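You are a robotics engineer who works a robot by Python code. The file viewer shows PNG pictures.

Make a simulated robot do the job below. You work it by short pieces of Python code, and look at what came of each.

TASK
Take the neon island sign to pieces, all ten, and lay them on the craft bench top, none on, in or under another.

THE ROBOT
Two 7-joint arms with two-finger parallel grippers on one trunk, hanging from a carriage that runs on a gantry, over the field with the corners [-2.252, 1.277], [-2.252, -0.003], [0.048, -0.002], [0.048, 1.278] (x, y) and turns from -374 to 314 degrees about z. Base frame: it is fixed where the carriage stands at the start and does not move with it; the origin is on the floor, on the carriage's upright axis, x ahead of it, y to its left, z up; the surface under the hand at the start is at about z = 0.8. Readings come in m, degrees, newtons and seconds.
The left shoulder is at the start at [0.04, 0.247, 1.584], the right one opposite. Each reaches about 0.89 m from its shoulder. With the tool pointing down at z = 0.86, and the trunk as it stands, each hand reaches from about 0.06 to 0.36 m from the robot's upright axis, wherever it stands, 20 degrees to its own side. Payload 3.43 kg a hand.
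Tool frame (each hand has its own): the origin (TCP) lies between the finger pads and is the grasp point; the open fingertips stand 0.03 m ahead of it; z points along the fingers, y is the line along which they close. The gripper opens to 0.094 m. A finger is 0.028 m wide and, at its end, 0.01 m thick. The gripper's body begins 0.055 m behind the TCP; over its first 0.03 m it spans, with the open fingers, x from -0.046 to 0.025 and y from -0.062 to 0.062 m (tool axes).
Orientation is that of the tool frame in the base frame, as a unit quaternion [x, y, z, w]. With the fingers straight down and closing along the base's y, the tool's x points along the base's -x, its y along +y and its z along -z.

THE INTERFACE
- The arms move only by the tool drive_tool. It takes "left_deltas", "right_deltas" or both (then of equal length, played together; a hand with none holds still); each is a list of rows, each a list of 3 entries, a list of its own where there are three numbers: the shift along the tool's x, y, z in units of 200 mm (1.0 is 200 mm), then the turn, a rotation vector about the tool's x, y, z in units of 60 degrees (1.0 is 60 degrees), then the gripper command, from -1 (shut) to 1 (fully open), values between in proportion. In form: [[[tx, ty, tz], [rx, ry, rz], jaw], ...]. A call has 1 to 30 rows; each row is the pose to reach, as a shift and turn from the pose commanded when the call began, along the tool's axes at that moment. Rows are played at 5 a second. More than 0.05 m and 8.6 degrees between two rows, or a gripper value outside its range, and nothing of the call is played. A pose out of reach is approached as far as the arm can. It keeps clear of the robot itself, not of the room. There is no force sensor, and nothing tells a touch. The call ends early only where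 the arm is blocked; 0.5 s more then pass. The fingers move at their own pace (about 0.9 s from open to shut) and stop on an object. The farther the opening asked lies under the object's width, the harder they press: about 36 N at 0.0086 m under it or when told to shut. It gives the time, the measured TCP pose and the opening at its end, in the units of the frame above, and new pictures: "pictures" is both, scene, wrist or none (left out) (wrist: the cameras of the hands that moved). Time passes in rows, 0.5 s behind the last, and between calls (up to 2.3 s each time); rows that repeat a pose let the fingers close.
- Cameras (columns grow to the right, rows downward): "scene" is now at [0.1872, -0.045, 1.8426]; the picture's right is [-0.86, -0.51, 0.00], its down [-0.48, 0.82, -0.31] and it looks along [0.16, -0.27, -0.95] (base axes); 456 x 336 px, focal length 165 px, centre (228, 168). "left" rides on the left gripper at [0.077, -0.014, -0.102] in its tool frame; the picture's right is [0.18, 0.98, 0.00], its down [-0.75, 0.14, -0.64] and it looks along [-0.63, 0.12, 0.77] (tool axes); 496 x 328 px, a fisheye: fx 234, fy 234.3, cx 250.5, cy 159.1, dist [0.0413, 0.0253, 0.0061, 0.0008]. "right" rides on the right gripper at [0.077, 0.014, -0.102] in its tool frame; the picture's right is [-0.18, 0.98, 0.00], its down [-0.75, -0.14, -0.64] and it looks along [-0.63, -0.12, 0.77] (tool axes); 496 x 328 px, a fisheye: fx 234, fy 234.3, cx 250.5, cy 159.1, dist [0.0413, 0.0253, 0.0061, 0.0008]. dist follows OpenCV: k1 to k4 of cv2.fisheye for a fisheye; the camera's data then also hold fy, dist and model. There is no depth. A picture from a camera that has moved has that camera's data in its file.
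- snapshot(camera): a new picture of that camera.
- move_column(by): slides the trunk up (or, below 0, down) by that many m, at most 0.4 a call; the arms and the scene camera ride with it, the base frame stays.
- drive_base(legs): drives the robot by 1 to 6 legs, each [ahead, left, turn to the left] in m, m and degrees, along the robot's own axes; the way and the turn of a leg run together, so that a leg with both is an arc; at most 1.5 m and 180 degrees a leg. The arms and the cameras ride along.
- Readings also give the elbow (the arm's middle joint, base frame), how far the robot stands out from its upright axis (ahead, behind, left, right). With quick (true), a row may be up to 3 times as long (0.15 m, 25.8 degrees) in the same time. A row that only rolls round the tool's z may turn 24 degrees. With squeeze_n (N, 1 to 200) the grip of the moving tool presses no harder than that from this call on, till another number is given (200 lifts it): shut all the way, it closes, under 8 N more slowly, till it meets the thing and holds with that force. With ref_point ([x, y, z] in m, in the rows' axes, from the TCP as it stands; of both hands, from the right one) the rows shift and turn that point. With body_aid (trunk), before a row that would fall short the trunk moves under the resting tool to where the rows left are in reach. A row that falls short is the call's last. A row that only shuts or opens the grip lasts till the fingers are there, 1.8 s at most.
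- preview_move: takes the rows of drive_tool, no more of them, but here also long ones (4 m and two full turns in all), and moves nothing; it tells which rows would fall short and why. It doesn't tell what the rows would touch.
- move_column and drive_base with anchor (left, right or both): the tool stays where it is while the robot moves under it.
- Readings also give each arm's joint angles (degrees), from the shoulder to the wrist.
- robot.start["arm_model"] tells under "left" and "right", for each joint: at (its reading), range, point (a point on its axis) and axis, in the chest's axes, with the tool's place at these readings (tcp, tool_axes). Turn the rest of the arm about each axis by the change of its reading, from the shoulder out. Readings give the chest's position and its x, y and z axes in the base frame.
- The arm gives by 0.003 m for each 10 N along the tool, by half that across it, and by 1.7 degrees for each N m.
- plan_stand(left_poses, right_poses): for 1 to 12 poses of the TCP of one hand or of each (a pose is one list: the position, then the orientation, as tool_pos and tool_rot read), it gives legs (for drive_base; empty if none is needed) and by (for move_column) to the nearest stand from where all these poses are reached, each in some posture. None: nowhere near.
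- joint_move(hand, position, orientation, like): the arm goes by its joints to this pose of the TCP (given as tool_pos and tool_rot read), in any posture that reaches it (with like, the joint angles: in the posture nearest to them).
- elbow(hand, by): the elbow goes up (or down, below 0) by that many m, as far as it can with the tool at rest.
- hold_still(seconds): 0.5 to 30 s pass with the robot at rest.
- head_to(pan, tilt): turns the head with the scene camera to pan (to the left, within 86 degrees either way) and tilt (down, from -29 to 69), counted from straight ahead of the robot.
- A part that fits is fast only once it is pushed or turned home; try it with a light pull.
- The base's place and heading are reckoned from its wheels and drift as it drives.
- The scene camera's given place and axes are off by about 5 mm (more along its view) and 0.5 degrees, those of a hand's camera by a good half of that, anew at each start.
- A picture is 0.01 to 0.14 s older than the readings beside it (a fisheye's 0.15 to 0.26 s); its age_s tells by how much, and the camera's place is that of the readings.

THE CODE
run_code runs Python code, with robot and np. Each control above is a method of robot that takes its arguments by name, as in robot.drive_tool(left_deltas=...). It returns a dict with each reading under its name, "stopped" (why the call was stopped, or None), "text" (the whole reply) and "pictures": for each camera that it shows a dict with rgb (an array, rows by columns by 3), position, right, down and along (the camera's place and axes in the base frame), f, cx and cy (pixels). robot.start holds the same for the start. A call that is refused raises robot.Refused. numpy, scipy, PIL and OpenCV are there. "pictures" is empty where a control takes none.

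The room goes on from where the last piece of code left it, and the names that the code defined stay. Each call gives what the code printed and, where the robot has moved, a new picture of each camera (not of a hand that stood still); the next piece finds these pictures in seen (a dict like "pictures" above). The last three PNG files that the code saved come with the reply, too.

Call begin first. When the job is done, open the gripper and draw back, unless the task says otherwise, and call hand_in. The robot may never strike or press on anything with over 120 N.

Request:
begin()

```text
The code runs in /workdir/runs/start0.
clock: 0.0
left_tool_pos: [0.3858, -0.0639, 1.0999]
left_tool_rot: [-0.001, 1.0, 0.0, 0.0]
left_finger_gap: 0.094
left_joint angles: [11.3, -7.3, -46.8, 86.4, 19.3, -100.0, 28.2]
left_elbow: [0.1282, 0.1813, 1.2622]
right_tool_pos: [0.2846, -0.3654, 1.0402]
right_tool_rot: [0.0, 1.0, 0.0, 0.0]
right_finger_gap: 0.0941
right_joint angles: [-12.9, -12.4, 38.4, 109.1, -46.0, -92.0, 5.9]
right_elbow: [-0.0089, -0.1934, 1.2508]
trunk travel left (down, up): [-0.736, 0.044]
robot x, y, heading: [-0.0022, 0.0048, 0.1]
stands out: [0.439, 0.094, 0.31, 0.428]
chest position: [-0.0005, 0.0023, 1.5844]
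chest axes: [[1.0, 0.0, 0.0], [0.0, 1.0, 0.0], [0.0, 0.0, 1.0]]
head pan, tilt: [-59.3, 71.7]
at 0 s; pictures: scene, right, left
```

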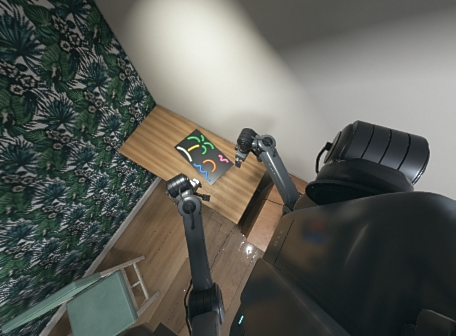

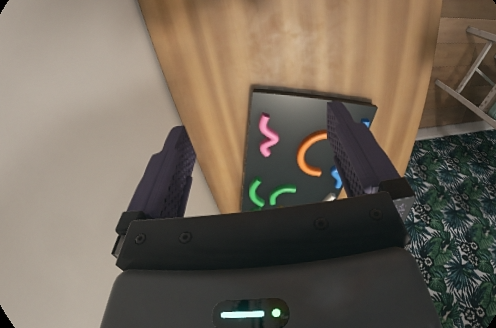

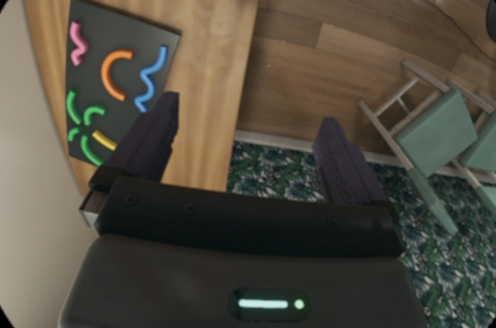

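```python
from PIL import Image
import json
for k,v in robot.start.items():
    if k!='pictures' and k!='text': print(k, v)
for c,p in robot.start['pictures'].items():
    print(c,{k:(v if k!='rgb' else v.shape) for k,v in p.items()})
def up(p,name,box=None,s=3):
    im=Image.fromarray(p['rgb'] if isinstance(p,dict) else p)
    if box: im=im.crop(box)
    im=im.resize((int(im.width*s),int(im.height*s)),Image.LANCZOS); im.save(name)
P=robot.start['pictures']
up(P['scene'],'a.png',(110,90,290,250),6)
up(P['right'],'b.png',(200,60,420,240),5)
up(P['left'],'c.png',(30,0,240,200),5)
```

```text
stopped None
clock 0.0
left_tool_pos [0.3858, -0.0639, 1.0999]
left_tool_rot [-0.001, 1.0, 0.0, 0.0]
left_finger_gap 0.094
left_joint angles [11.3, -7.3, -46.8, 86.4, 19.3, -100.0, 28.2]
left_elbow [0.1282, 0.1813, 1.2622]
right_tool_pos [0.2846, -0.3654, 1.0402]
right_tool_rot [0.0, 1.0, 0.0, 0.0]
right_finger_gap 0.0941
right_joint angles [-12.9, -12.4, 38.4, 109.1, -46.0, -92.0, 5.9]
right_elbow [-0.0089, -0.1934, 1.2508]
trunk travel left (down, up) [-0.736, 0.044]
robot x, y, heading [-0.0022, 0.0048, 0.1]
stands out [0.439, 0.094, 0.31, 0.428]
chest position [-0.0005, 0.0023, 1.5844]
chest axes [[1.0, 0.0, 0.0], [0.0, 1.0, 0.0], [0.0, 0.0, 1.0]]
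head pan, tilt [-59.3, 71.7]
arm_model {'left': {'at': [11.29, -7.32, -46.84, 86.42, 19.3, -100.0, 28.16], 'range': [[-66.0, 170.0], [-23.0, 147.0], [-147.0, 147.0], [2.0, 144.0], [-84.0, 84.0], [-115.0, 115.0], [-172.0, 172.0]], 'point': [[0.04, 0.1732, 0.0], [0.04, 0.2462, 0.0], [0.0597, 0.2332, -0.0988], [0.1262, 0.1804, -0.3225], [0.3188, -0.0288, -0.3069], [0.3867, -0.0651, -0.2933], [0.3867, -0.0651, -0.3483]], 'axis': [[0.0, -1.0, 0.0], [0.9806, 0.0, 0.1959], [-0.1943, 0.1274, 0.9726], [-0.7324, -0.6785, -0.0574], [-0.1531, 0.082, 0.9848], [-0.4719, -0.8817, 0.0], [-0.0001, 0.0001, 1.0]], 'slides': [False, False, False, False, False, False, False], 'tcp': [0.3867, -0.0651, -0.4833], 'tool_axes': [[-1.0, -0.0001, -0.0001], [-0.0001, 1.0, -0.0001], [0.0001, -0.0001, -1.0]]}, 'right': {'at': [-12.93, -12.37, 38.4, 109.12, -45.97, -91.97, 5.94], 'range': [[-66.0, 170.0], [-23.0, 147.0], [-147.0, 147.0], [2.0, 144.0], [-84.0, 84.0], [-115.0, 115.0], [-172.0, 172.0]], 'point': [[0.04, -0.1732, 0.0], [0.04, -0.2462, 0.0], [0.0178, -0.2244, -0.0967], [-0.0111, -0.1926, -0.3321], [0.2066, -0.3746, -0.3566], [0.2843, -0.3665, -0.3539], [0.2842, -0.3665, -0.4089]], 'axis': [[0.0, -1.0, 0.0], [-0.9747, 0.0, 0.2237], [-0.2185, 0.2142, -0.952], [-0.6429, -0.7655, -0.0247], [0.034, 0.0036, -0.9994], [0.1033, -0.9947, -0.0001], [-0.0002, 0.0001, -1.0]], 'slides': [False, False, False, False, False, False, False], 'tcp': [0.2842, -0.3665, -0.5439], 'tool_axes': [[-1.0, 0.0002, 0.0002], [0.0002, 1.0, 0.0001], [-0.0002, 0.0001, -1.0]]}}
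scene {'position': array([ 0.1872, -0.045 ,  1.8426]), 'right': array([-0.8598, -0.5106,  0.    ]), 'down': array([-0.4847,  0.8162, -0.3143]), 'along': array([ 0.1605, -0.2702, -0.9493]), 'f': 164.7, 'cx': 228.0, 'cy': 168.0, 'age_s': 0.115, 'rgb': (336, 456, 3)}
right {'position': array([ 0.2069, -0.352 ,  1.14  ]), 'right': array([ 1.84e-01,  9.83e-01, -6.00e-04]), 'down': array([ 0.7543, -0.1408,  0.6412]), 'along': array([ 0.6302, -0.1183, -0.7674]), 'f': 234.0, 'cx': 250.5, 'cy': 159.1, 'fy': 234.3, 'dist': array([0.0413, 0.0253, 0.0061, 0.0008]), 'model': 'fisheye', 'age_s': 0.2, 'rgb': (328, 496, 3)}
left {'position': array([ 0.3103, -0.0781,  1.2004]), 'right': array([-1.835e-01,  9.830e-01,  9.000e-04]), 'down': array([0.7535, 0.1401, 0.6424]), 'along': array([ 0.6313,  0.1186, -0.7664]), 'f': 234.0, 'cx': 250.5, 'cy': 159.1, 'fy': 234.3, 'dist': array([0.0413, 0.0253, 0.0061, 0.0008]), 'model': 'fisheye', 'age_s': 0.188, 'rgb': (328, 496, 3)}
at 0 s; pictures: a.png, b.png, c.png
```

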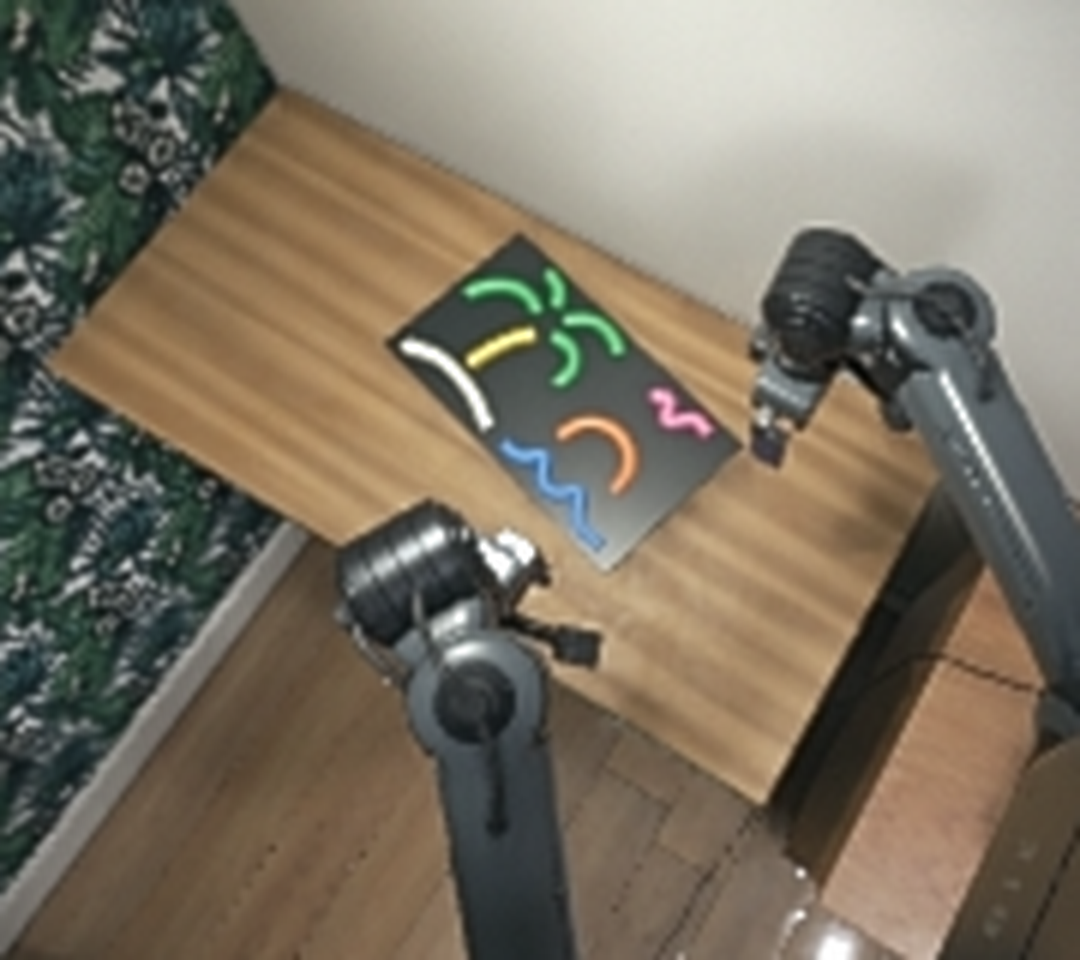

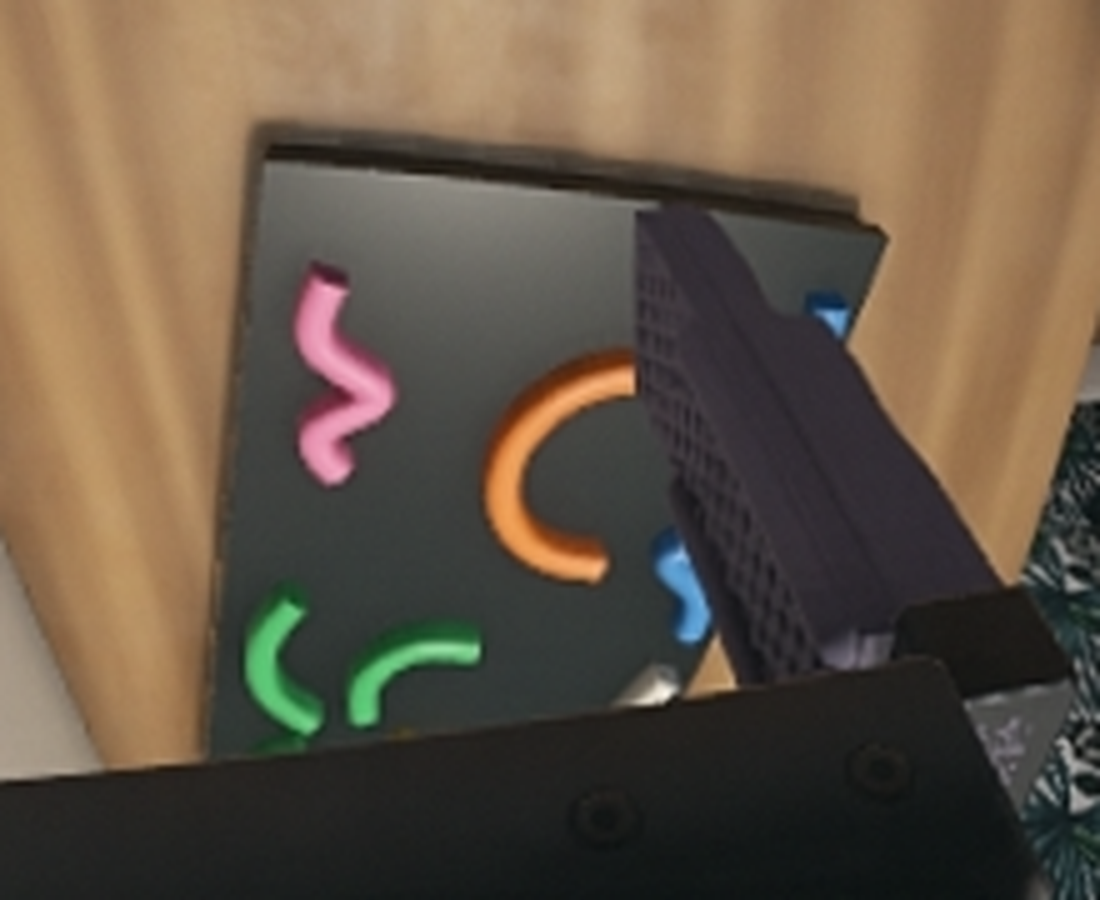

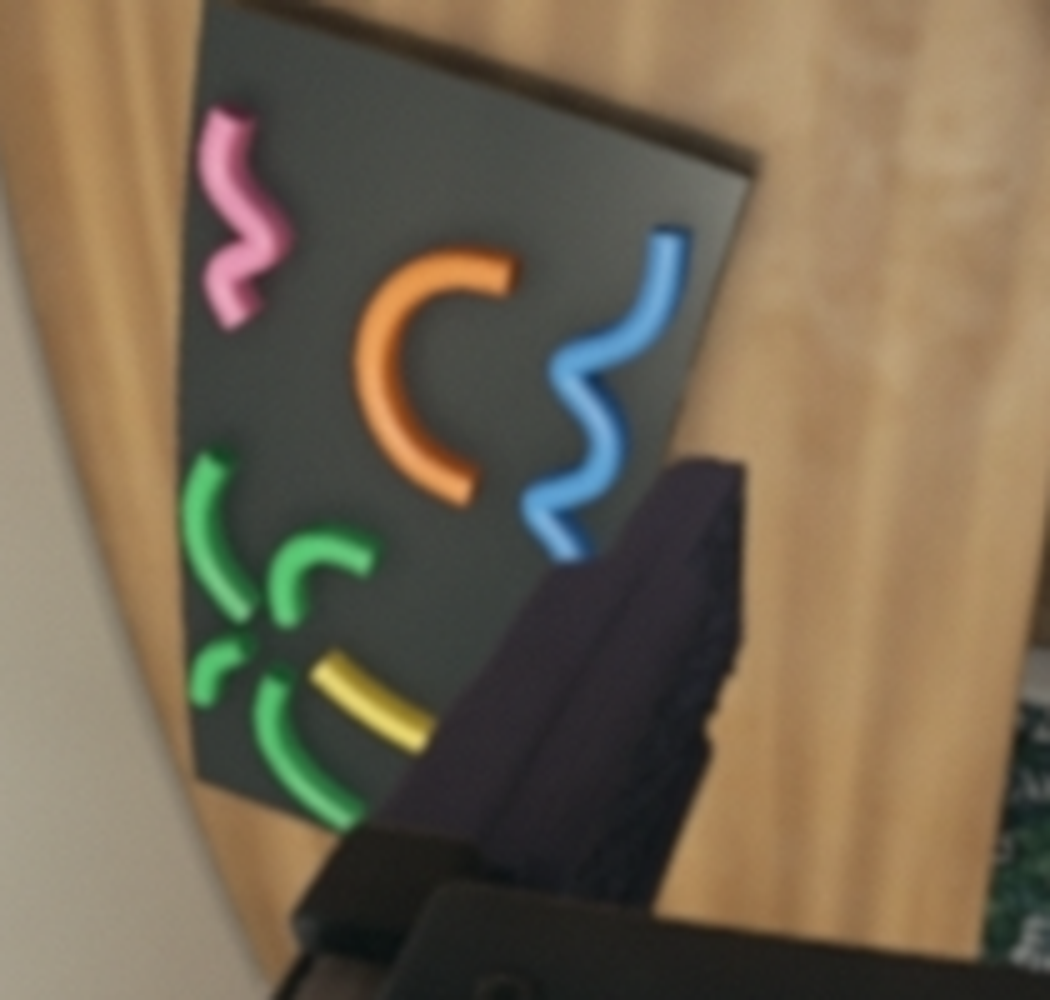

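```python
import cv2
from scipy.spatial.transform import Rotation as R
from PIL import ImageDraw
def proj(p,X):
    X=np.atleast_2d(np.array(X,float)); d=X-p['position']
    x=d@p['right']; y=d@p['down']; z=d@p['along']
    if p.get('model')=='fisheye':
        r=np.hypot(x,y)+1e-12; th=np.arctan2(r,z); k=p['dist']
        td=th*(1+k[0]*th**2+k[1]*th**4+k[2]*th**6+k[3]*th**8)
        return np.stack([p['cx']+p['f']*td*x/r,p['cy']+p['fy']*td*y/r],1)
    z=np.where(z>1e-3,z,1e-3)
    return np.stack([p['cx']+p['f']*x/z,p['cy']+p['f']*y/z],1)
def ray(p,u,v):
    if p.get('model')=='fisheye':
        a=(u-p['cx'])/p['f']; b=(v-p['cy'])/p['fy']; td=np.hypot(a,b)+1e-12; k=p['dist']; th=td
        for i in range(30):
            f=th*(1+k[0]*th**2+k[1]*th**4+k[2]*th**6+k[3]*th**8)-td
            df=1+3*k[0]*th**2+5*k[1]*th**4+7*k[2]*th**6+9*k[3]*th**8
            th-=f/df
        d=np.sin(th)*(a/td*p['right']+b/td*p['down'])+np.cos(th)*p['along']
    else:
        d=(u-p['cx'])/p['f']*p['right']+(v-p['cy'])/p['f']*p['down']+p['along']
    return d/np.linalg.norm(d)
def hit(p,u,v,z):
    d=ray(p,u,v); return p['position']+d*(z-p['position'][2])/d[2]
def tri(obs):
    A=np.zeros((3,3));b=np.zeros(3)
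    for p,u,v in obs:
        d=ray(p,u,v);M=np.eye(3)-np.outer(d,d);A+=M;b+=M@p['position']
    X=np.linalg.solve(A,b)
    return X,[np.round(proj(p,X)[0]-[u,v],1) for p,u,v in obs]
def ortho(p,z,x0,x1,y0,y1,s=2000,name=None,grid=0.05,marks=None):
    # picture: x to the right, y up
    W=int((x1-x0)*s);H=int((y1-y0)*s)
    xs=x0+(np.arange(W)+.5)/s; ys=y1-(np.arange(H)+.5)/s
    XX,YY=np.meshgrid(xs,ys)
    uv=proj(p,np.stack([XX.ravel(),YY.ravel(),np.full(XX.size,z)],1)).astype(np.float32)
    im=cv2.remap(p['rgb'],uv[:,0].reshape(H,W),uv[:,1].reshape(H,W),cv2.INTER_CUBIC)
    raw=im.copy()
    I=Image.fromarray(im);D=ImageDraw.Draw(I,'RGBA')
    if grid:
        for gx in np.arange(np.ceil(x0/grid)*grid,x1,grid):
            D.line([((gx-x0)*s,0),((gx-x0)*s,H)],fill=(255,255,255,70));D.text(((gx-x0)*s+2,2),'%.2f'%gx,fill=(255,255,0,255))
        for gy in np.arange(np.ceil(y0/grid)*grid,y1,grid):
            D.line([(0,(y1-gy)*s),(W,(y1-gy)*s)],fill=(255,255,255,70));D.text((2,(y1-gy)*s+2),'%.2f'%gy,fill=(255,255,0,255))
    if marks is not None:
        for m in marks:
            if np.ndim(m)==1:
                a=(m[0]-x0)*s;b=(y1-m[1])*s;D.ellipse([a-3,b-3,a+3,b+3],outline=(255,0,0,255))
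            else:
                D.line([((q[0]-x0)*s,(y1-q[1])*s) for q in m],fill=(255,0,0,255))
    if name: I.save(name)
    return raw
ortho(P['scene'],0.8,-0.2,1.1,-0.8,0.2,900,'a.png',0.1)
ortho(P['right'],0.82,0.1,0.8,-0.6,-0.05,1600,'b.png')
ortho(P['left'],0.82,0.1,0.8,-0.6,-0.05,1600,'c.png')
print(tri([(P['right'],200+265/5,60+162/5),(P['scene'],110+741/6,90+447/6)]))
print(tri([(P['right'],200+888/5,60+238/5),(P['left'],30+752/5,178/5),(P['scene'],110+607/6,90+572/6)]))
print(tri([(P['right'],200+600/5,60+570/5),(P['left'],30+468/5,492/5)]))
```

```text
(array([ 0.3404792 , -0.37306177,  0.82936135]), [array([ 0.4, -0.5]), array([-0. , -0.1])])
(array([ 0.39326836, -0.1785863 ,  0.82508859]), [array([ 0.4, -1.9]), array([-2.8,  0.6]), array([-0.5,  0.3])])
(array([ 0.51454582, -0.27858172,  0.83365486]), [array([ 0.4, -1.2]), array([-0.7,  1. ])])
at 0 s; pictures: a.png, b.png, c.png
```

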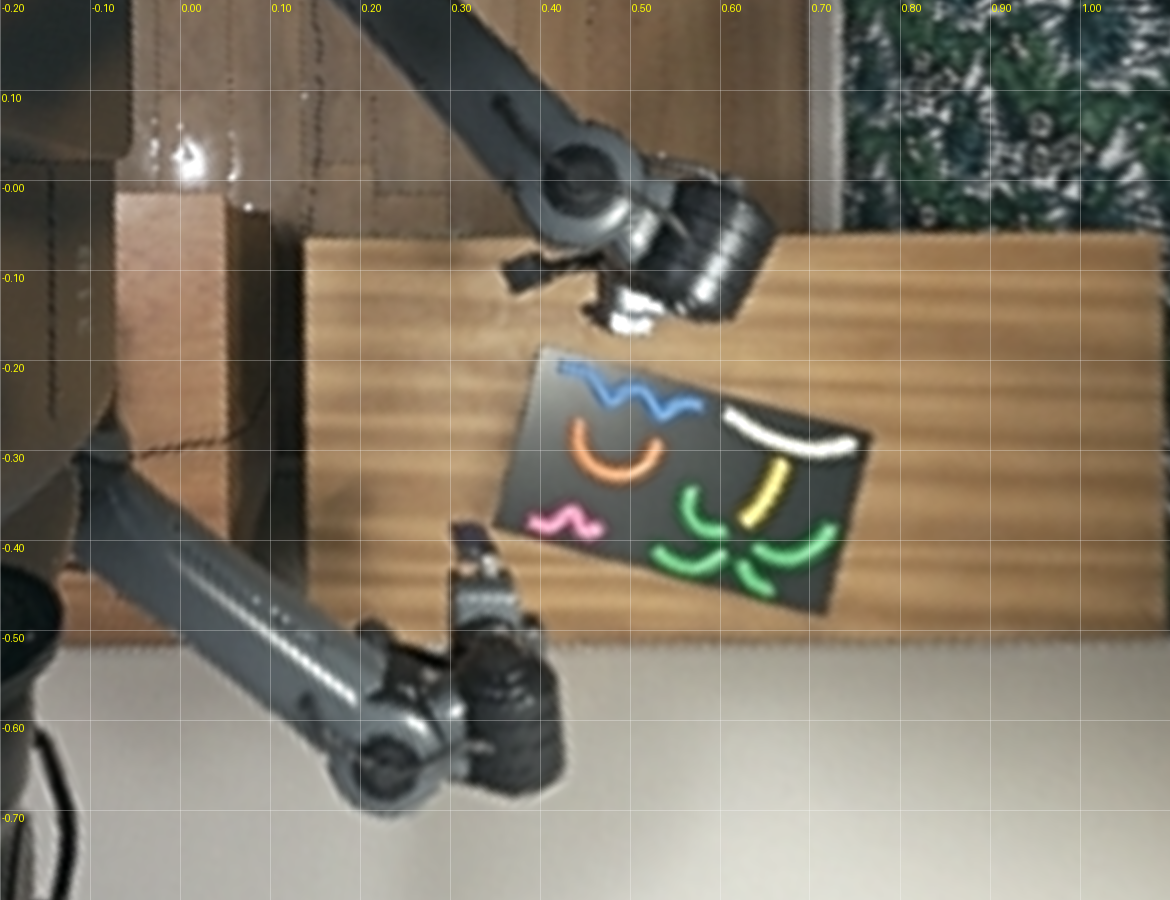

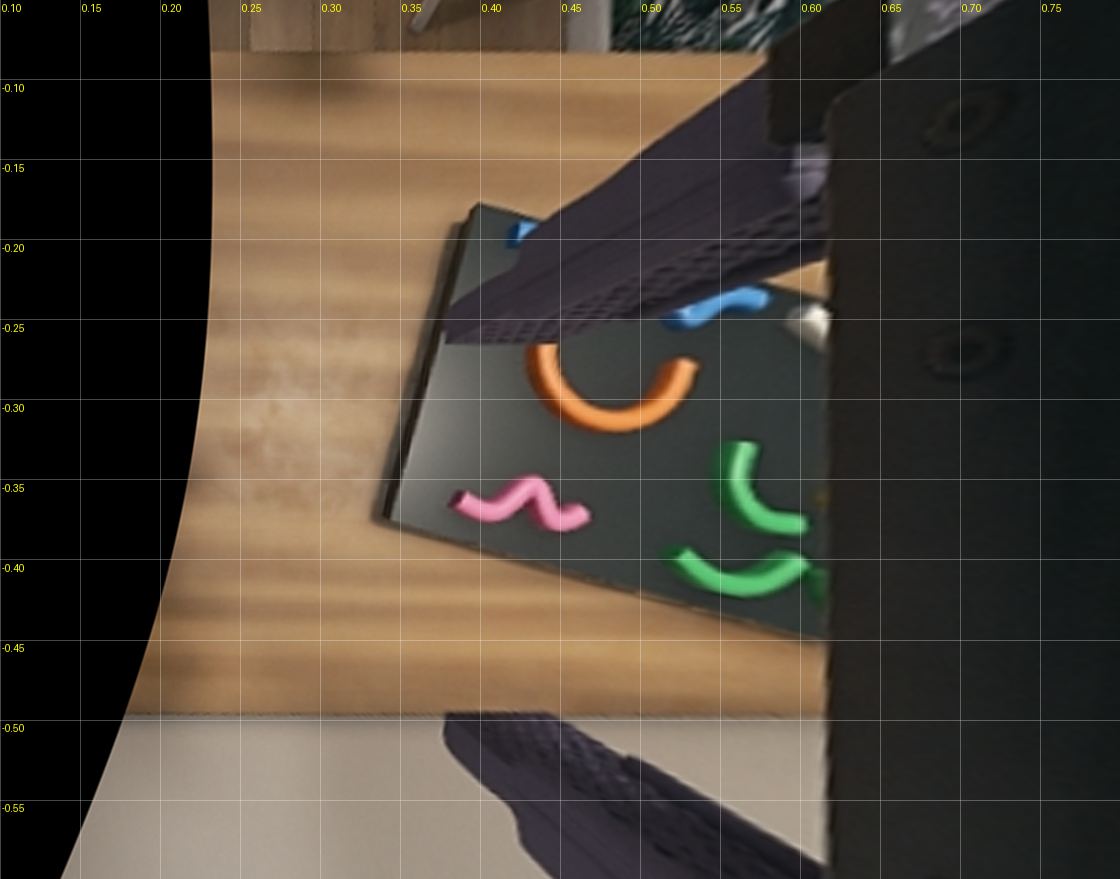

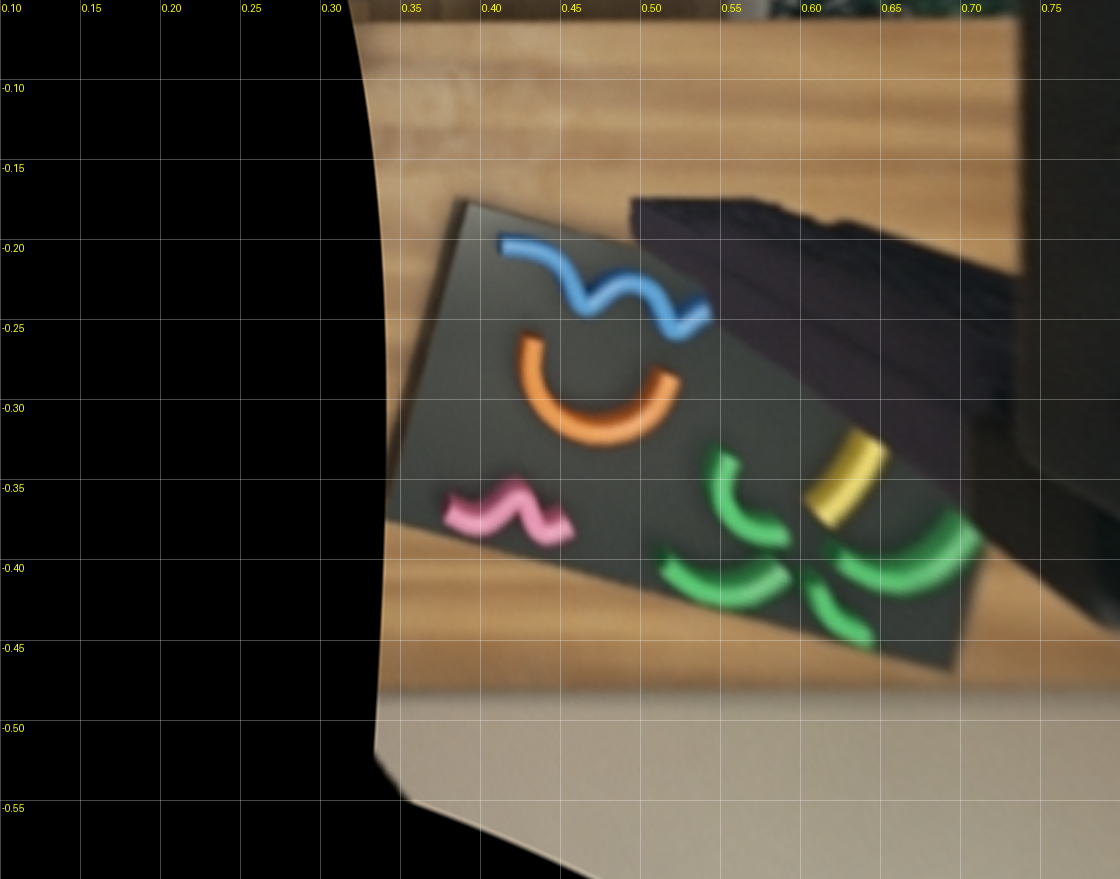

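```python
ims=[]
for pan,tilt in [(-30,45),(-85,40),(30,50),(-30,69)]:
    r=robot.head_to(pan=pan,tilt=tilt); ims.append(r['pictures']['scene']['rgb'])
    print(r['pictures']['scene']['position'])
print(r['text'])
up(np.vstack([np.hstack(ims[:2]),np.hstack(ims[2:])]),'a.png',s=1.7)
```

```text
[ 0.2326 -0.0413  1.875 ]
[ 0.1677 -0.0868  1.8826]
[0.2287 0.0403 1.8679]
[ 0.2097 -0.0279  1.8455]
clock: 7.0
left_tool_pos: [0.3858, -0.0639, 1.0999]
left_tool_rot: [-0.001, 1.0, 0.0, 0.0]
left_finger_gap: 0.094
left_joint angles: [11.3, -7.3, -46.8, 86.4, 19.3, -100.0, 28.2]
left_elbow: [0.1282, 0.1813, 1.2622]
right_tool_pos: [0.2846, -0.3654, 1.0402]
right_tool_rot: [0.0, 1.0, 0.0, 0.0]
right_finger_gap: 0.0941
right_joint angles: [-12.9, -12.4, 38.4, 109.1, -46.0, -92.0, 5.9]
right_elbow: [-0.0089, -0.1934, 1.2508]
trunk travel left (down, up): [-0.736, 0.044]
robot x, y, heading: [-0.0022, 0.0048, 0.1]
stands out: [0.439, 0.094, 0.31, 0.428]
chest position: [-0.0005, 0.0023, 1.5844]
chest axes: [[1.0, 0.0, 0.0], [0.0, 1.0, 0.0], [0.0, 0.0, 1.0]]
head pan, tilt: [-29.9, 68.7]
at 7 s; pictures: scene, a.png
```

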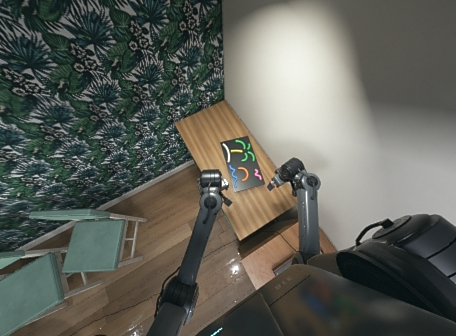

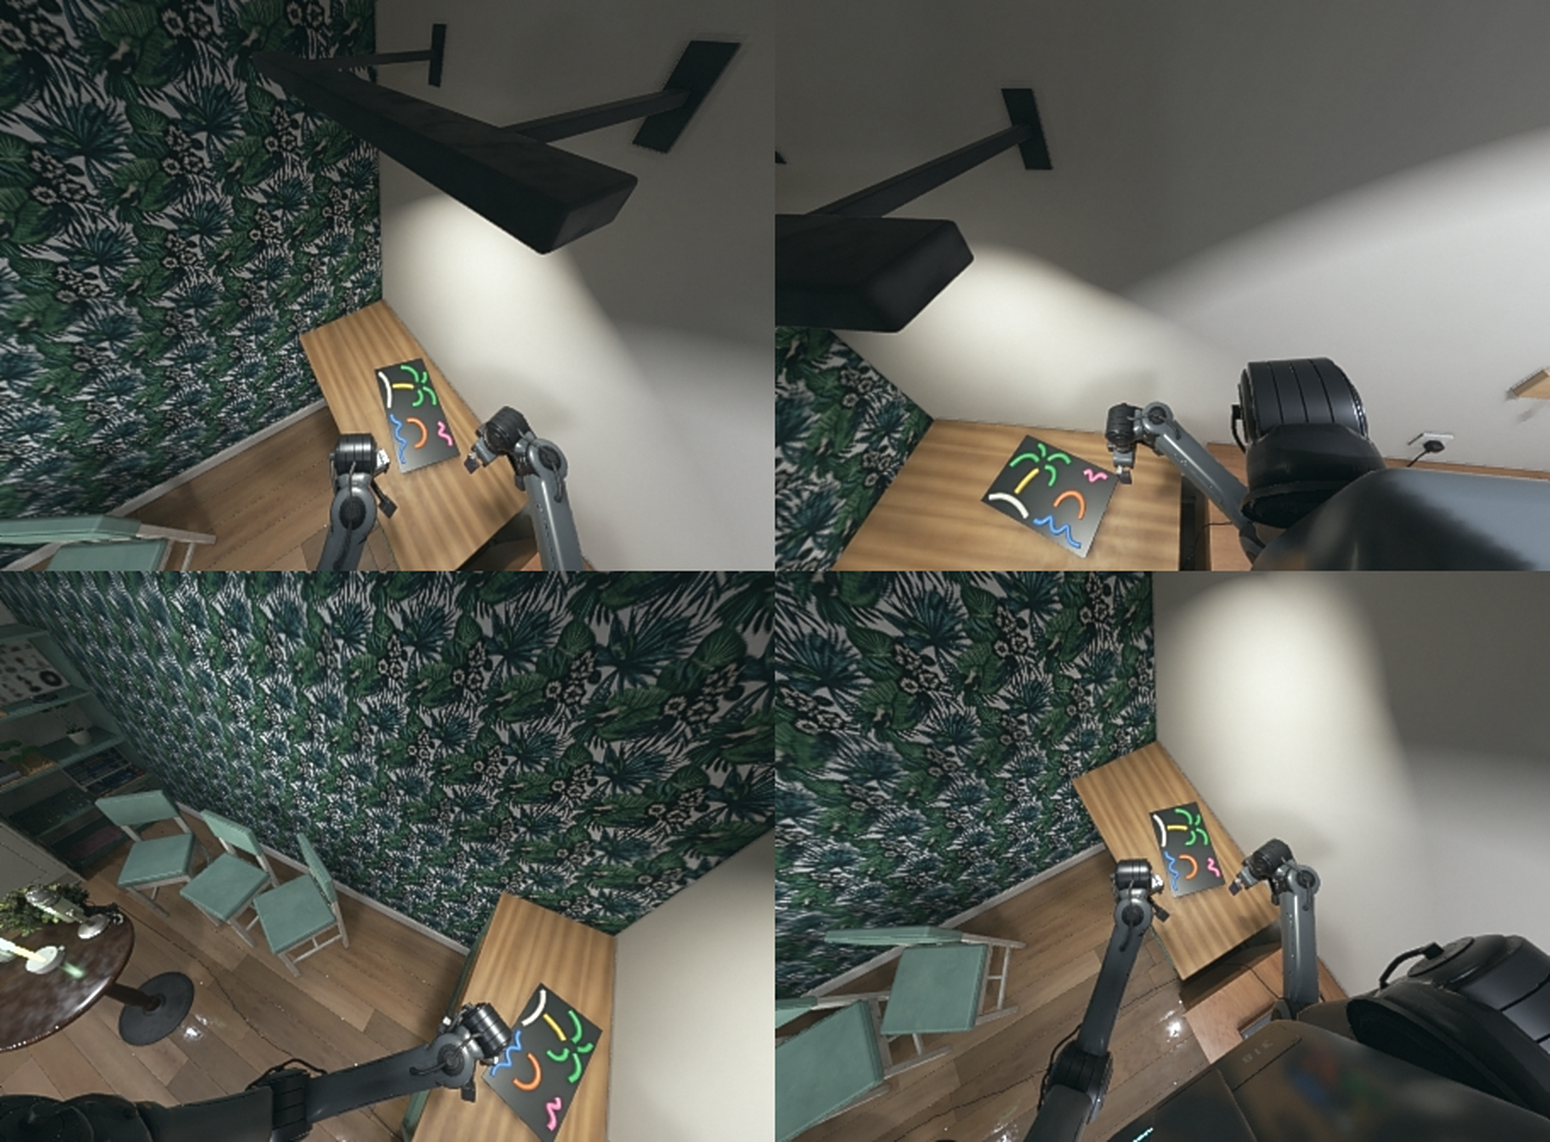

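```python
H=[]
for pan,tilt in [(-30,30),(-85,30),(10,20),(-60,-10)]:
    r=robot.head_to(pan=pan,tilt=tilt); H.append(r['pictures']['scene'])
    print(r['pictures']['scene']['position'])
up(np.vstack([np.hstack([h['rgb'] for h in H[:2]]),np.hstack([h['rgb'] for h in H[2:]])]),'a.png',s=2)
```

```text
[ 0.2411 -0.046   1.8985]
[ 0.1682 -0.0925  1.8985]
[0.2551 0.0173 1.9151]
[ 0.204  -0.0754  1.9642]
at 14 s; pictures: scene, a.png
```

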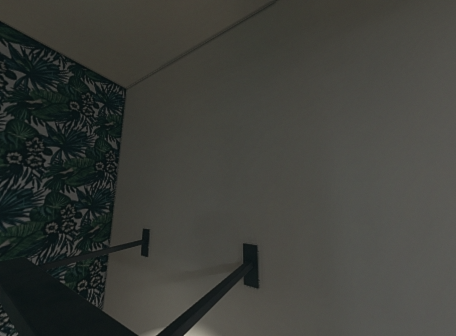

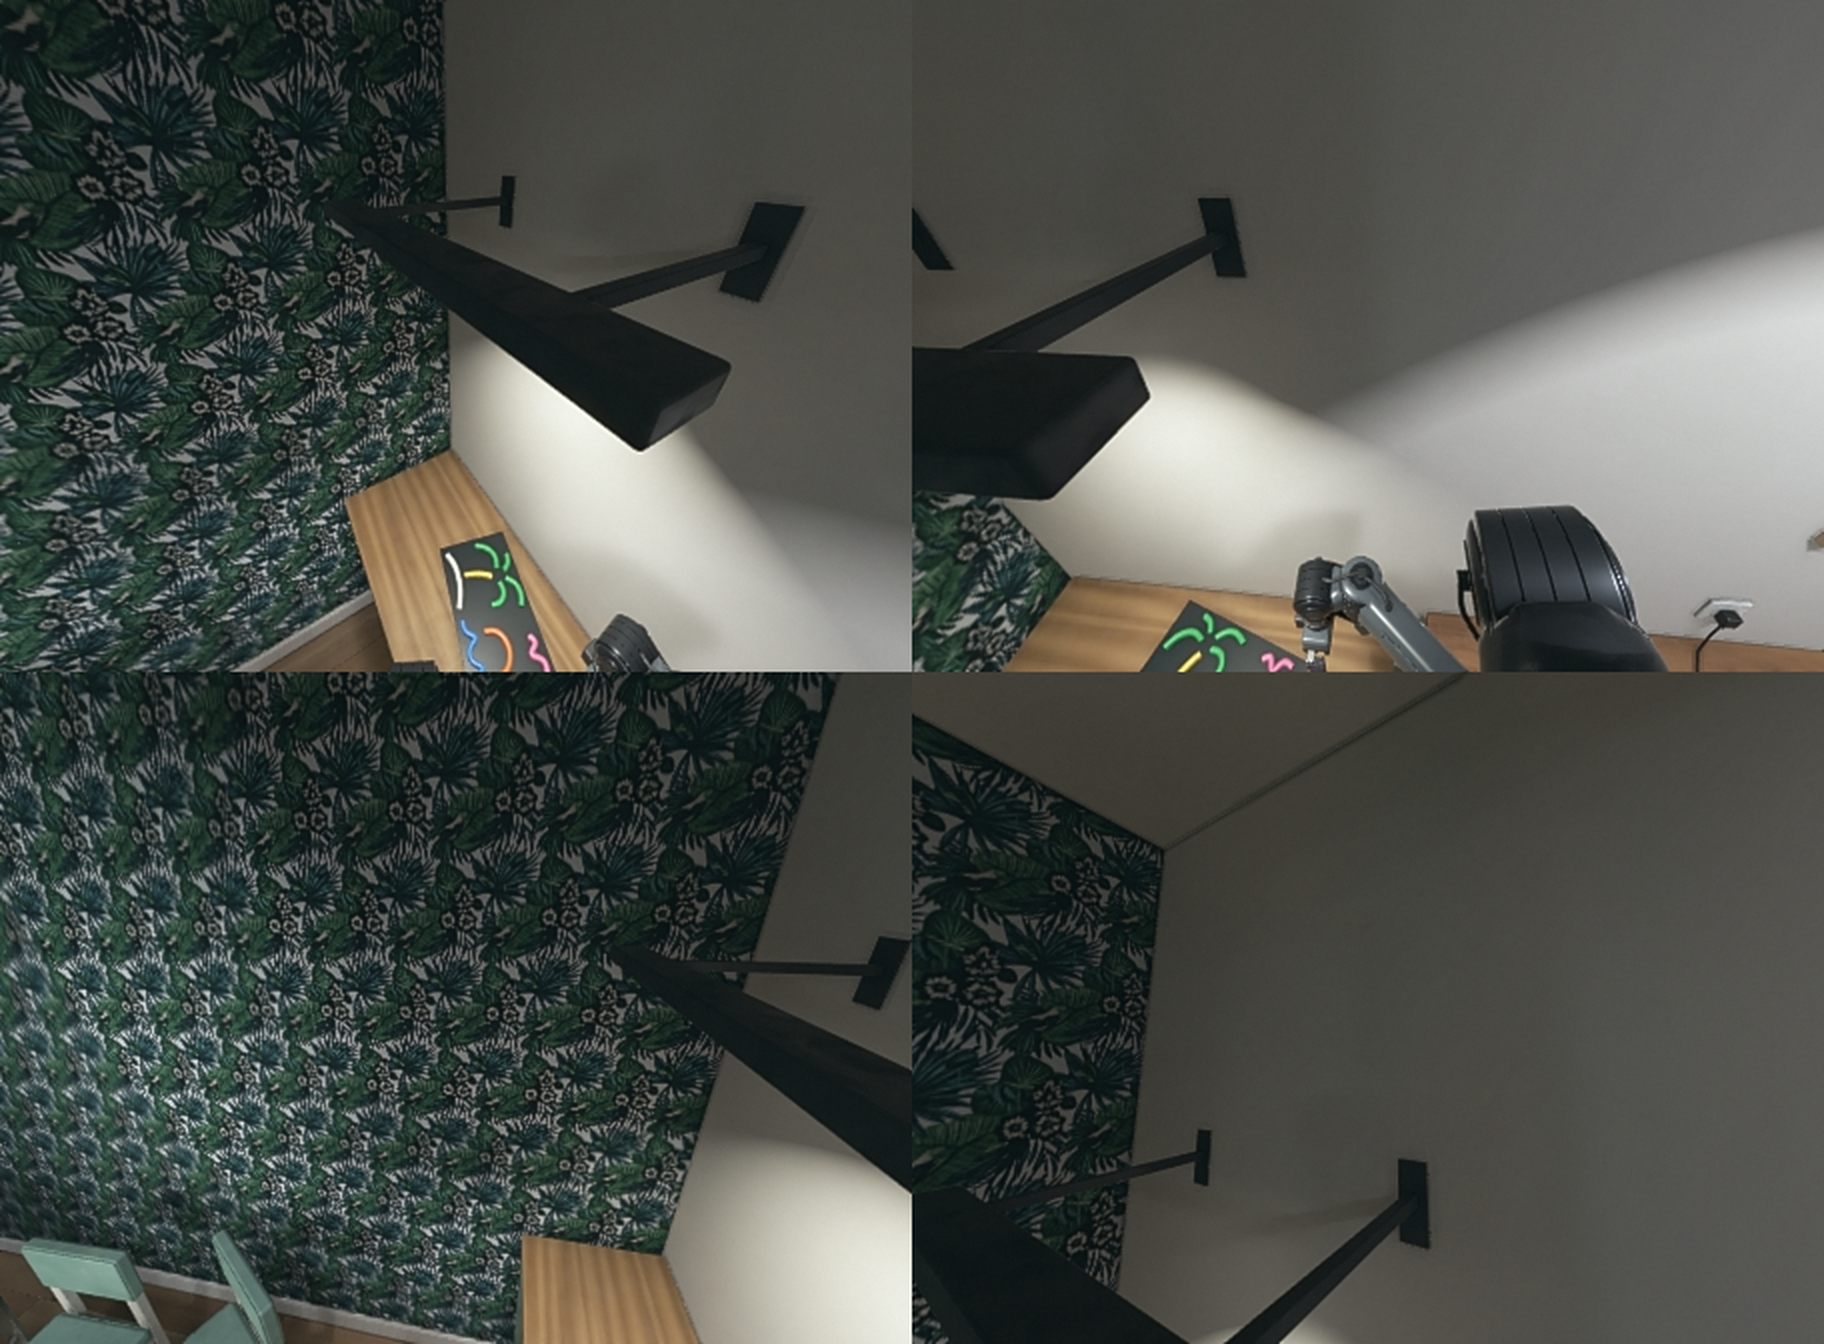

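```python
for a,b in [((641,451),(1052,499)),((731,365),(1133,357)),((715,405),(1150,398)),((655,408),(1010,455))]:
    print(tri([(H[0],a[0]/2,a[1]/2),(H[1],(b[0]-912)/2,b[1]/2)]))
AM=robot.start['arm_model']
def fk(hand,q,chest=None,head=0):
    m=AM[hand]; pts=[np.array(p,float) for p in m['point']]; ax=[np.array(a,float) for a in m['axis']]
    Rm=np.eye(3);t=np.zeros(3);out=[]
    for i in range(7):
        out.append(Rm@pts[i]+t)
        Ri=R.from_rotvec(ax[i]/np.linalg.norm(ax[i])*np.radians(q[i]-m['at'][i])).as_matrix()
        t=Rm@(pts[i]-Ri@pts[i])+t; Rm=Rm@Ri
    tcp=Rm@np.array(m['tcp'])+t; T=Rm@np.array(m['tool_axes']).T
    out=np.array(out)
    if chest is not None:
        Z=R.from_euler('z',head,degrees=True).as_matrix()
        return out@Z.T+chest, Z@tcp+chest, Z@T
    return out,tcp,T
down=[0,1,0,0]
def Rdown(yaw):  # yaw: rotation about base z from the start orientation
    return R.from_euler('z',yaw,degrees=True)*R.from_quat([0,1,0,0])
def pose(x,y,z,yaw): return [x,y,z]+list(Rdown(yaw).as_quat())
for pts in [[pose(0.42,-0.37,0.85,0)],[pose(0.68,-0.41,0.85,0)],[pose(0.68,-0.41,0.85,0),pose(0.25,-0.3,0.85,0),pose(0.68,-0.29,0.85,0),pose(0.68,-0.41,0.95,0)]]:
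    print(robot.plan_stand(right_poses=pts)['text'])
    print(robot.plan_stand(left_poses=pts)['text'])
```

```text
(array([ 0.28211531, -0.15298715,  1.79460524]), [array([-0.2,  0.9]), array([-0.2, -1. ])])
(array([ 0.28261362, -0.20489236,  1.81777129]), [array([-0. ,  0.2]), array([-0. , -0.2])])
(array([ 0.28051805, -0.20270309,  1.79715016]), [array([-0.2,  0.9]), array([-0.2, -0.9])])
(array([ 0.28266693, -0.15162664,  1.81750084]), [array([-0.1,  0.4]), array([-0.1, -0.5])])
legs: []
by: -0.2
legs: [[0.0, 0.0, -60.0]]
by: -0.3
legs: [[0.0482, 0.0, 0.0], [0.0, 0.0, 15.0]]
by: -0.5
legs: [[0.0482, 0.0, 0.0], [0.0, 0.0, -90.0]]
by: -0.4
legs: [[0.0482, 0.0, 0.0], [0.0, 0.0, 30.0]]
by: -0.3
legs: [[0.0482, 0.0, 0.0], [0.0, 0.0, -90.0]]
by: -0.4
at 14 s; pictures: scene
```

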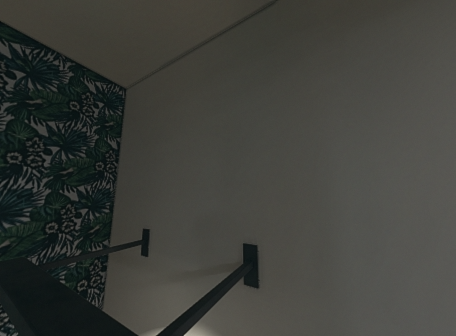

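```python
S={'r':robot.start}
JAW={'left':1.0,'right':1.0}
def upd(r):
    S['r']=r
    if r['stopped']: print('STOPPED:',r['stopped'])
    return r
def cur(h):
    r=S['r']; return np.array(r[h+'_tool_pos']),R.from_quat(r[h+'_tool_rot'])
def gap(h): return S['r'][h+'_finger_gap']
def jw(w): return float(np.clip(w/0.094*2-1,-1,1))
def status():
    r=S['r']
    for h in ['left','right']:
        p,Q=cur(h); rv=(Q*Rdown(0).inv()).as_euler('zyx',degrees=True)
        print(h,p,'ypr',np.round(rv,1),'gap',gap(h),'q',r[h+'_joint angles'],'elb',r[h+'_elbow'])
    print('base',r['robot x, y, heading'],'chest',r['chest position'],'out',r['stands out'],'t',r['clock'])
def mkrows(h,way,step=0.03,astep=7,jaw=None):
    p0,Q0=cur(h); rows=[]; pp,Qp=p0,Q0
    j=JAW[h] if jaw is None else jaw
    for p,Q in way:
        p=pp if p is None else np.array(p,float); Q=Qp if Q is None else Q
        rv=(Qp.inv()*Q).as_rotvec()
        n=int(max(1,np.ceil(np.linalg.norm(p-pp)/step),np.ceil(np.degrees(np.linalg.norm(rv))/astep)))
        for i in range(1,n+1):
            pi=pp+(p-pp)*i/n; Qi=Qp*R.from_rotvec(rv*i/n)
            rows.append([list(map(float,Q0.inv().apply(pi-p0)/0.2)),list(map(float,np.degrees((Q0.inv()*Qi).as_rotvec())/60)),j])
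        pp,Qp=p,Q
    return rows
def preview(h,way,**k):
    return robot.preview_move(**{h+'_deltas':mkrows(h,way,**k)[:30]})['text']
def go(h,p=None,Q=None,jaw=None,step=0.03,astep=7,pics=None,**kw):
    if jaw is not None: JAW[h]=jaw
    p=cur(h)[0] if p is None else np.array(p,float); Q=cur(h)[1] if Q is None else Q
    while True:
        rows=mkrows(h,[(p,Q)],step,astep)
        last=len(rows)<=29
        rows=rows+[rows[-1]] if last else rows[:29]
        a={h+'_deltas':rows}
        if pics and last: a['pictures']=pics
        r=upd(robot.drive_tool(**a,**kw))
        if last or r['stopped']: break
    e=cur(h)[0]-p; ea=np.degrees((cur(h)[1].inv()*Q).magnitude())
    if np.linalg.norm(e)>0.003 or ea>1.5: print('off by',np.round(e,4),round(ea,1))
    return r
def rel(h,d,step=0.01,jaw=None,pics=None,**kw):
    if jaw is not None: JAW[h]=jaw
    return go(h,cur(h)[0]+np.array(d),None,step=step,pics=pics,**kw)
def grip(h,jaw,n=1,pics=None,**kw):
    JAW[h]=jaw; a={h+'_deltas':[[[0,0,0],[0,0,0],jaw]]*n}
    if pics:a['pictures']=pics
    return upd(robot.drive_tool(**a,**kw))
def snap(c): return robot.snapshot(camera=c)['pictures'][c]
upd(robot.head_to(pan=-35,tilt=62))
upd(robot.move_column(by=-0.05))
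upd(robot.move_column(by=-0.15,anchor='both'))
status()
```

```text
left [ 0.3866 -0.0647  1.0504] ypr [ 0.1  0.  -0. ] gap 0.094 q [11.4, -7.2, -47.0, 86.8, 19.5, -100.5, 28.2] elb [0.1304, 0.1859, 1.2088]
right [ 0.2853 -0.3665  0.9905] ypr [ 0.  0. -0.] gap 0.0941 q [-12.6, -12.8, 38.8, 109.6, -46.2, -92.5, 5.7] elb [-0.0107, -0.1896, 1.1961]
base [-0.0022, 0.0048, 0.1] chest [-0.001, -0.0002, 1.531] out [0.439, 0.094, 0.31, 0.429] t 17.8
at 18 s; pictures: scene, right, left
```

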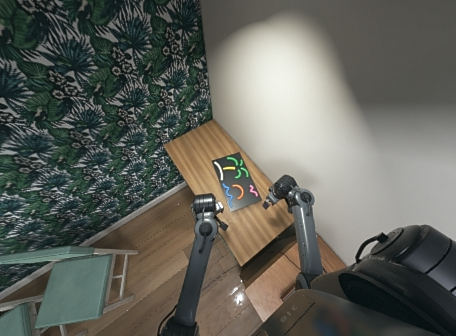

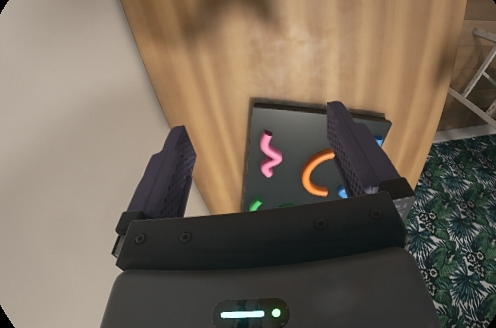

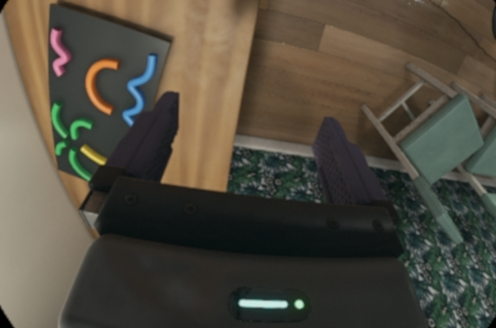

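```python
print(S['r']['text'])
```

```text
clock: 17.8
left_tool_pos: [0.3866, -0.0647, 1.0504]
left_tool_rot: [-0.001, 1.0, 0.0, 0.0]
left_finger_gap: 0.094
left_joint angles: [11.4, -7.2, -47.0, 86.8, 19.5, -100.5, 28.2]
left_elbow: [0.1304, 0.1859, 1.2088]
right_tool_pos: [0.2853, -0.3665, 0.9905]
right_tool_rot: [0.0, 1.0, 0.0, 0.0]
right_finger_gap: 0.0941
right_joint angles: [-12.6, -12.8, 38.8, 109.6, -46.2, -92.5, 5.7]
right_elbow: [-0.0107, -0.1896, 1.1961]
right hand out of reach, approached as far as the arm can: row 1
trunk travel left (down, up): [-0.683, 0.098]
robot x, y, heading: [-0.0022, 0.0048, 0.1]
stands out: [0.439, 0.094, 0.31, 0.429]
chest position: [-0.001, -0.0002, 1.531]
chest axes: [[1.0, 0.0, 0.0], [0.0, 1.0, -0.0001], [0.0, 0.0001, 1.0]]
head pan, tilt: [-35.1, 61.9]
at 18 s; pictures: none, as the robot has not moved
```

```python
print(preview('right',[([0.42,-0.33,0.99],Rdown(0))]))
print(preview('left',[([0.42,0.03,1.05],Rdown(0))]))
go('left',[0.42,0.03,1.05],Rdown(0))
go('right',[0.42,-0.33,0.99],Rdown(0),pics='wrist')
V=[S['r']['pictures']['right']]
status()
r=upd(robot.move_column(by=-0.12,anchor='both')); print(r['text'])
```

```text
every row is in reach
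every row is in reach
left [0.4194 0.0289 1.0487] ypr [ 0.1  0.  -0. ] gap 0.094 q [8.5, -1.9, -35.0, 93.0, 16.6, -101.6, 18.6] elb [0.1147, 0.218, 1.1965]
right [ 0.4185 -0.3293  0.9895] ypr [ 0.   0.1 -0. ] gap 0.0941 q [1.8, -1.6, 21.5, 91.7, -37.5, -93.6, 16.0] elb [0.0811, -0.2469, 1.1938]
base [-0.0022, 0.0048, 0.1] chest [-0.0012, -0.0001, 1.531] out [0.469, 0.094, 0.313, 0.399] t 20.7
clock: 21.9
left_tool_pos: [0.4201, 0.029, 1.049]
left_tool_rot: [-0.001, 1.0, 0.0, 0.0]
left_finger_gap: 0.094
left_joint angles: [10.2, -1.2, -36.0, 97.8, 16.9, -107.5, 19.5]
left_elbow: [0.1249, 0.2178, 1.164]
right_tool_pos: [0.4197, -0.3289, 0.99]
right_tool_rot: [0.0, 1.0, 0.0, 0.0]
right_finger_gap: 0.0941
right_joint angles: [3.3, -5.8, 25.6, 97.5, -39.9, -100.4, 14.1]
right_elbow: [0.0903, -0.2258, 1.1578]
right hand out of reach, approached as far as the arm can: row 1
trunk travel left (down, up): [-0.646, 0.135]
robot x, y, heading: [-0.0022, 0.0048, 0.1]
stands out: [0.47, 0.094, 0.314, 0.396]
chest position: [-0.0005, 0.0013, 1.4936]
chest axes: [[1.0, 0.0, 0.0001], [0.0, 1.0, 0.0], [-0.0001, 0.0, 1.0]]
head pan, tilt: [-35.1, 61.9]
at 22 s; pictures: scene, right, left
```

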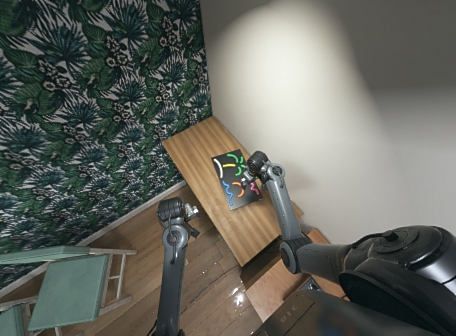

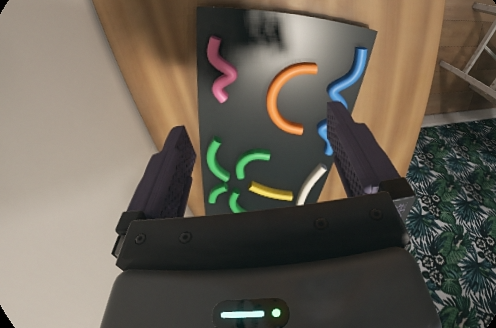

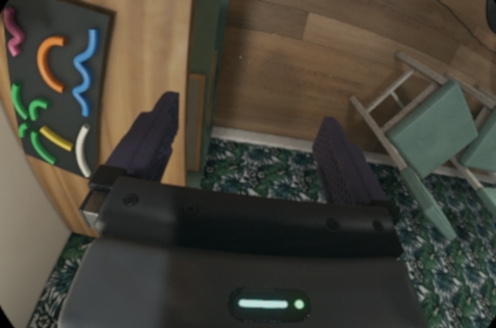

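```python
V.append(snap('right'))
go('right',[0.50,-0.33,0.96],Rdown(0)); V.append(snap('right'))
go('right',[0.50,-0.25,0.96],Rdown(0)); V.append(snap('right'))
go('right',[0.36,-0.27,0.92],Rdown(0)); V.append(snap('right'))
status()
up(V[2],'a.png',(100,0,450,230),4);up(V[3],'b.png',(70,0,420,230),4);up(V[4],'c.png',(70,0,420,230),4)
```

```text
left [0.4206 0.0292 1.0497] ypr [ 0.1  0.  -0. ] gap 0.094 q [10.2, -1.2, -35.9, 97.7, 16.9, -107.4, 19.5] elb [0.1249, 0.2178, 1.164]
right [ 0.3618 -0.2692  0.9192] ypr [ 0.  -0.1 -0. ] gap 0.0941 q [-10.0, -0.4, 10.4, 97.9, -33.2, -87.5, 22.9] elb [0.0123, -0.2482, 1.1544]
base [-0.0021, 0.0048, 0.1] chest [-0.0004, 0.0013, 1.4937] out [0.47, 0.094, 0.314, 0.351] t 25.7
at 26 s; pictures: scene, right, a.png, b.png, c.png
```

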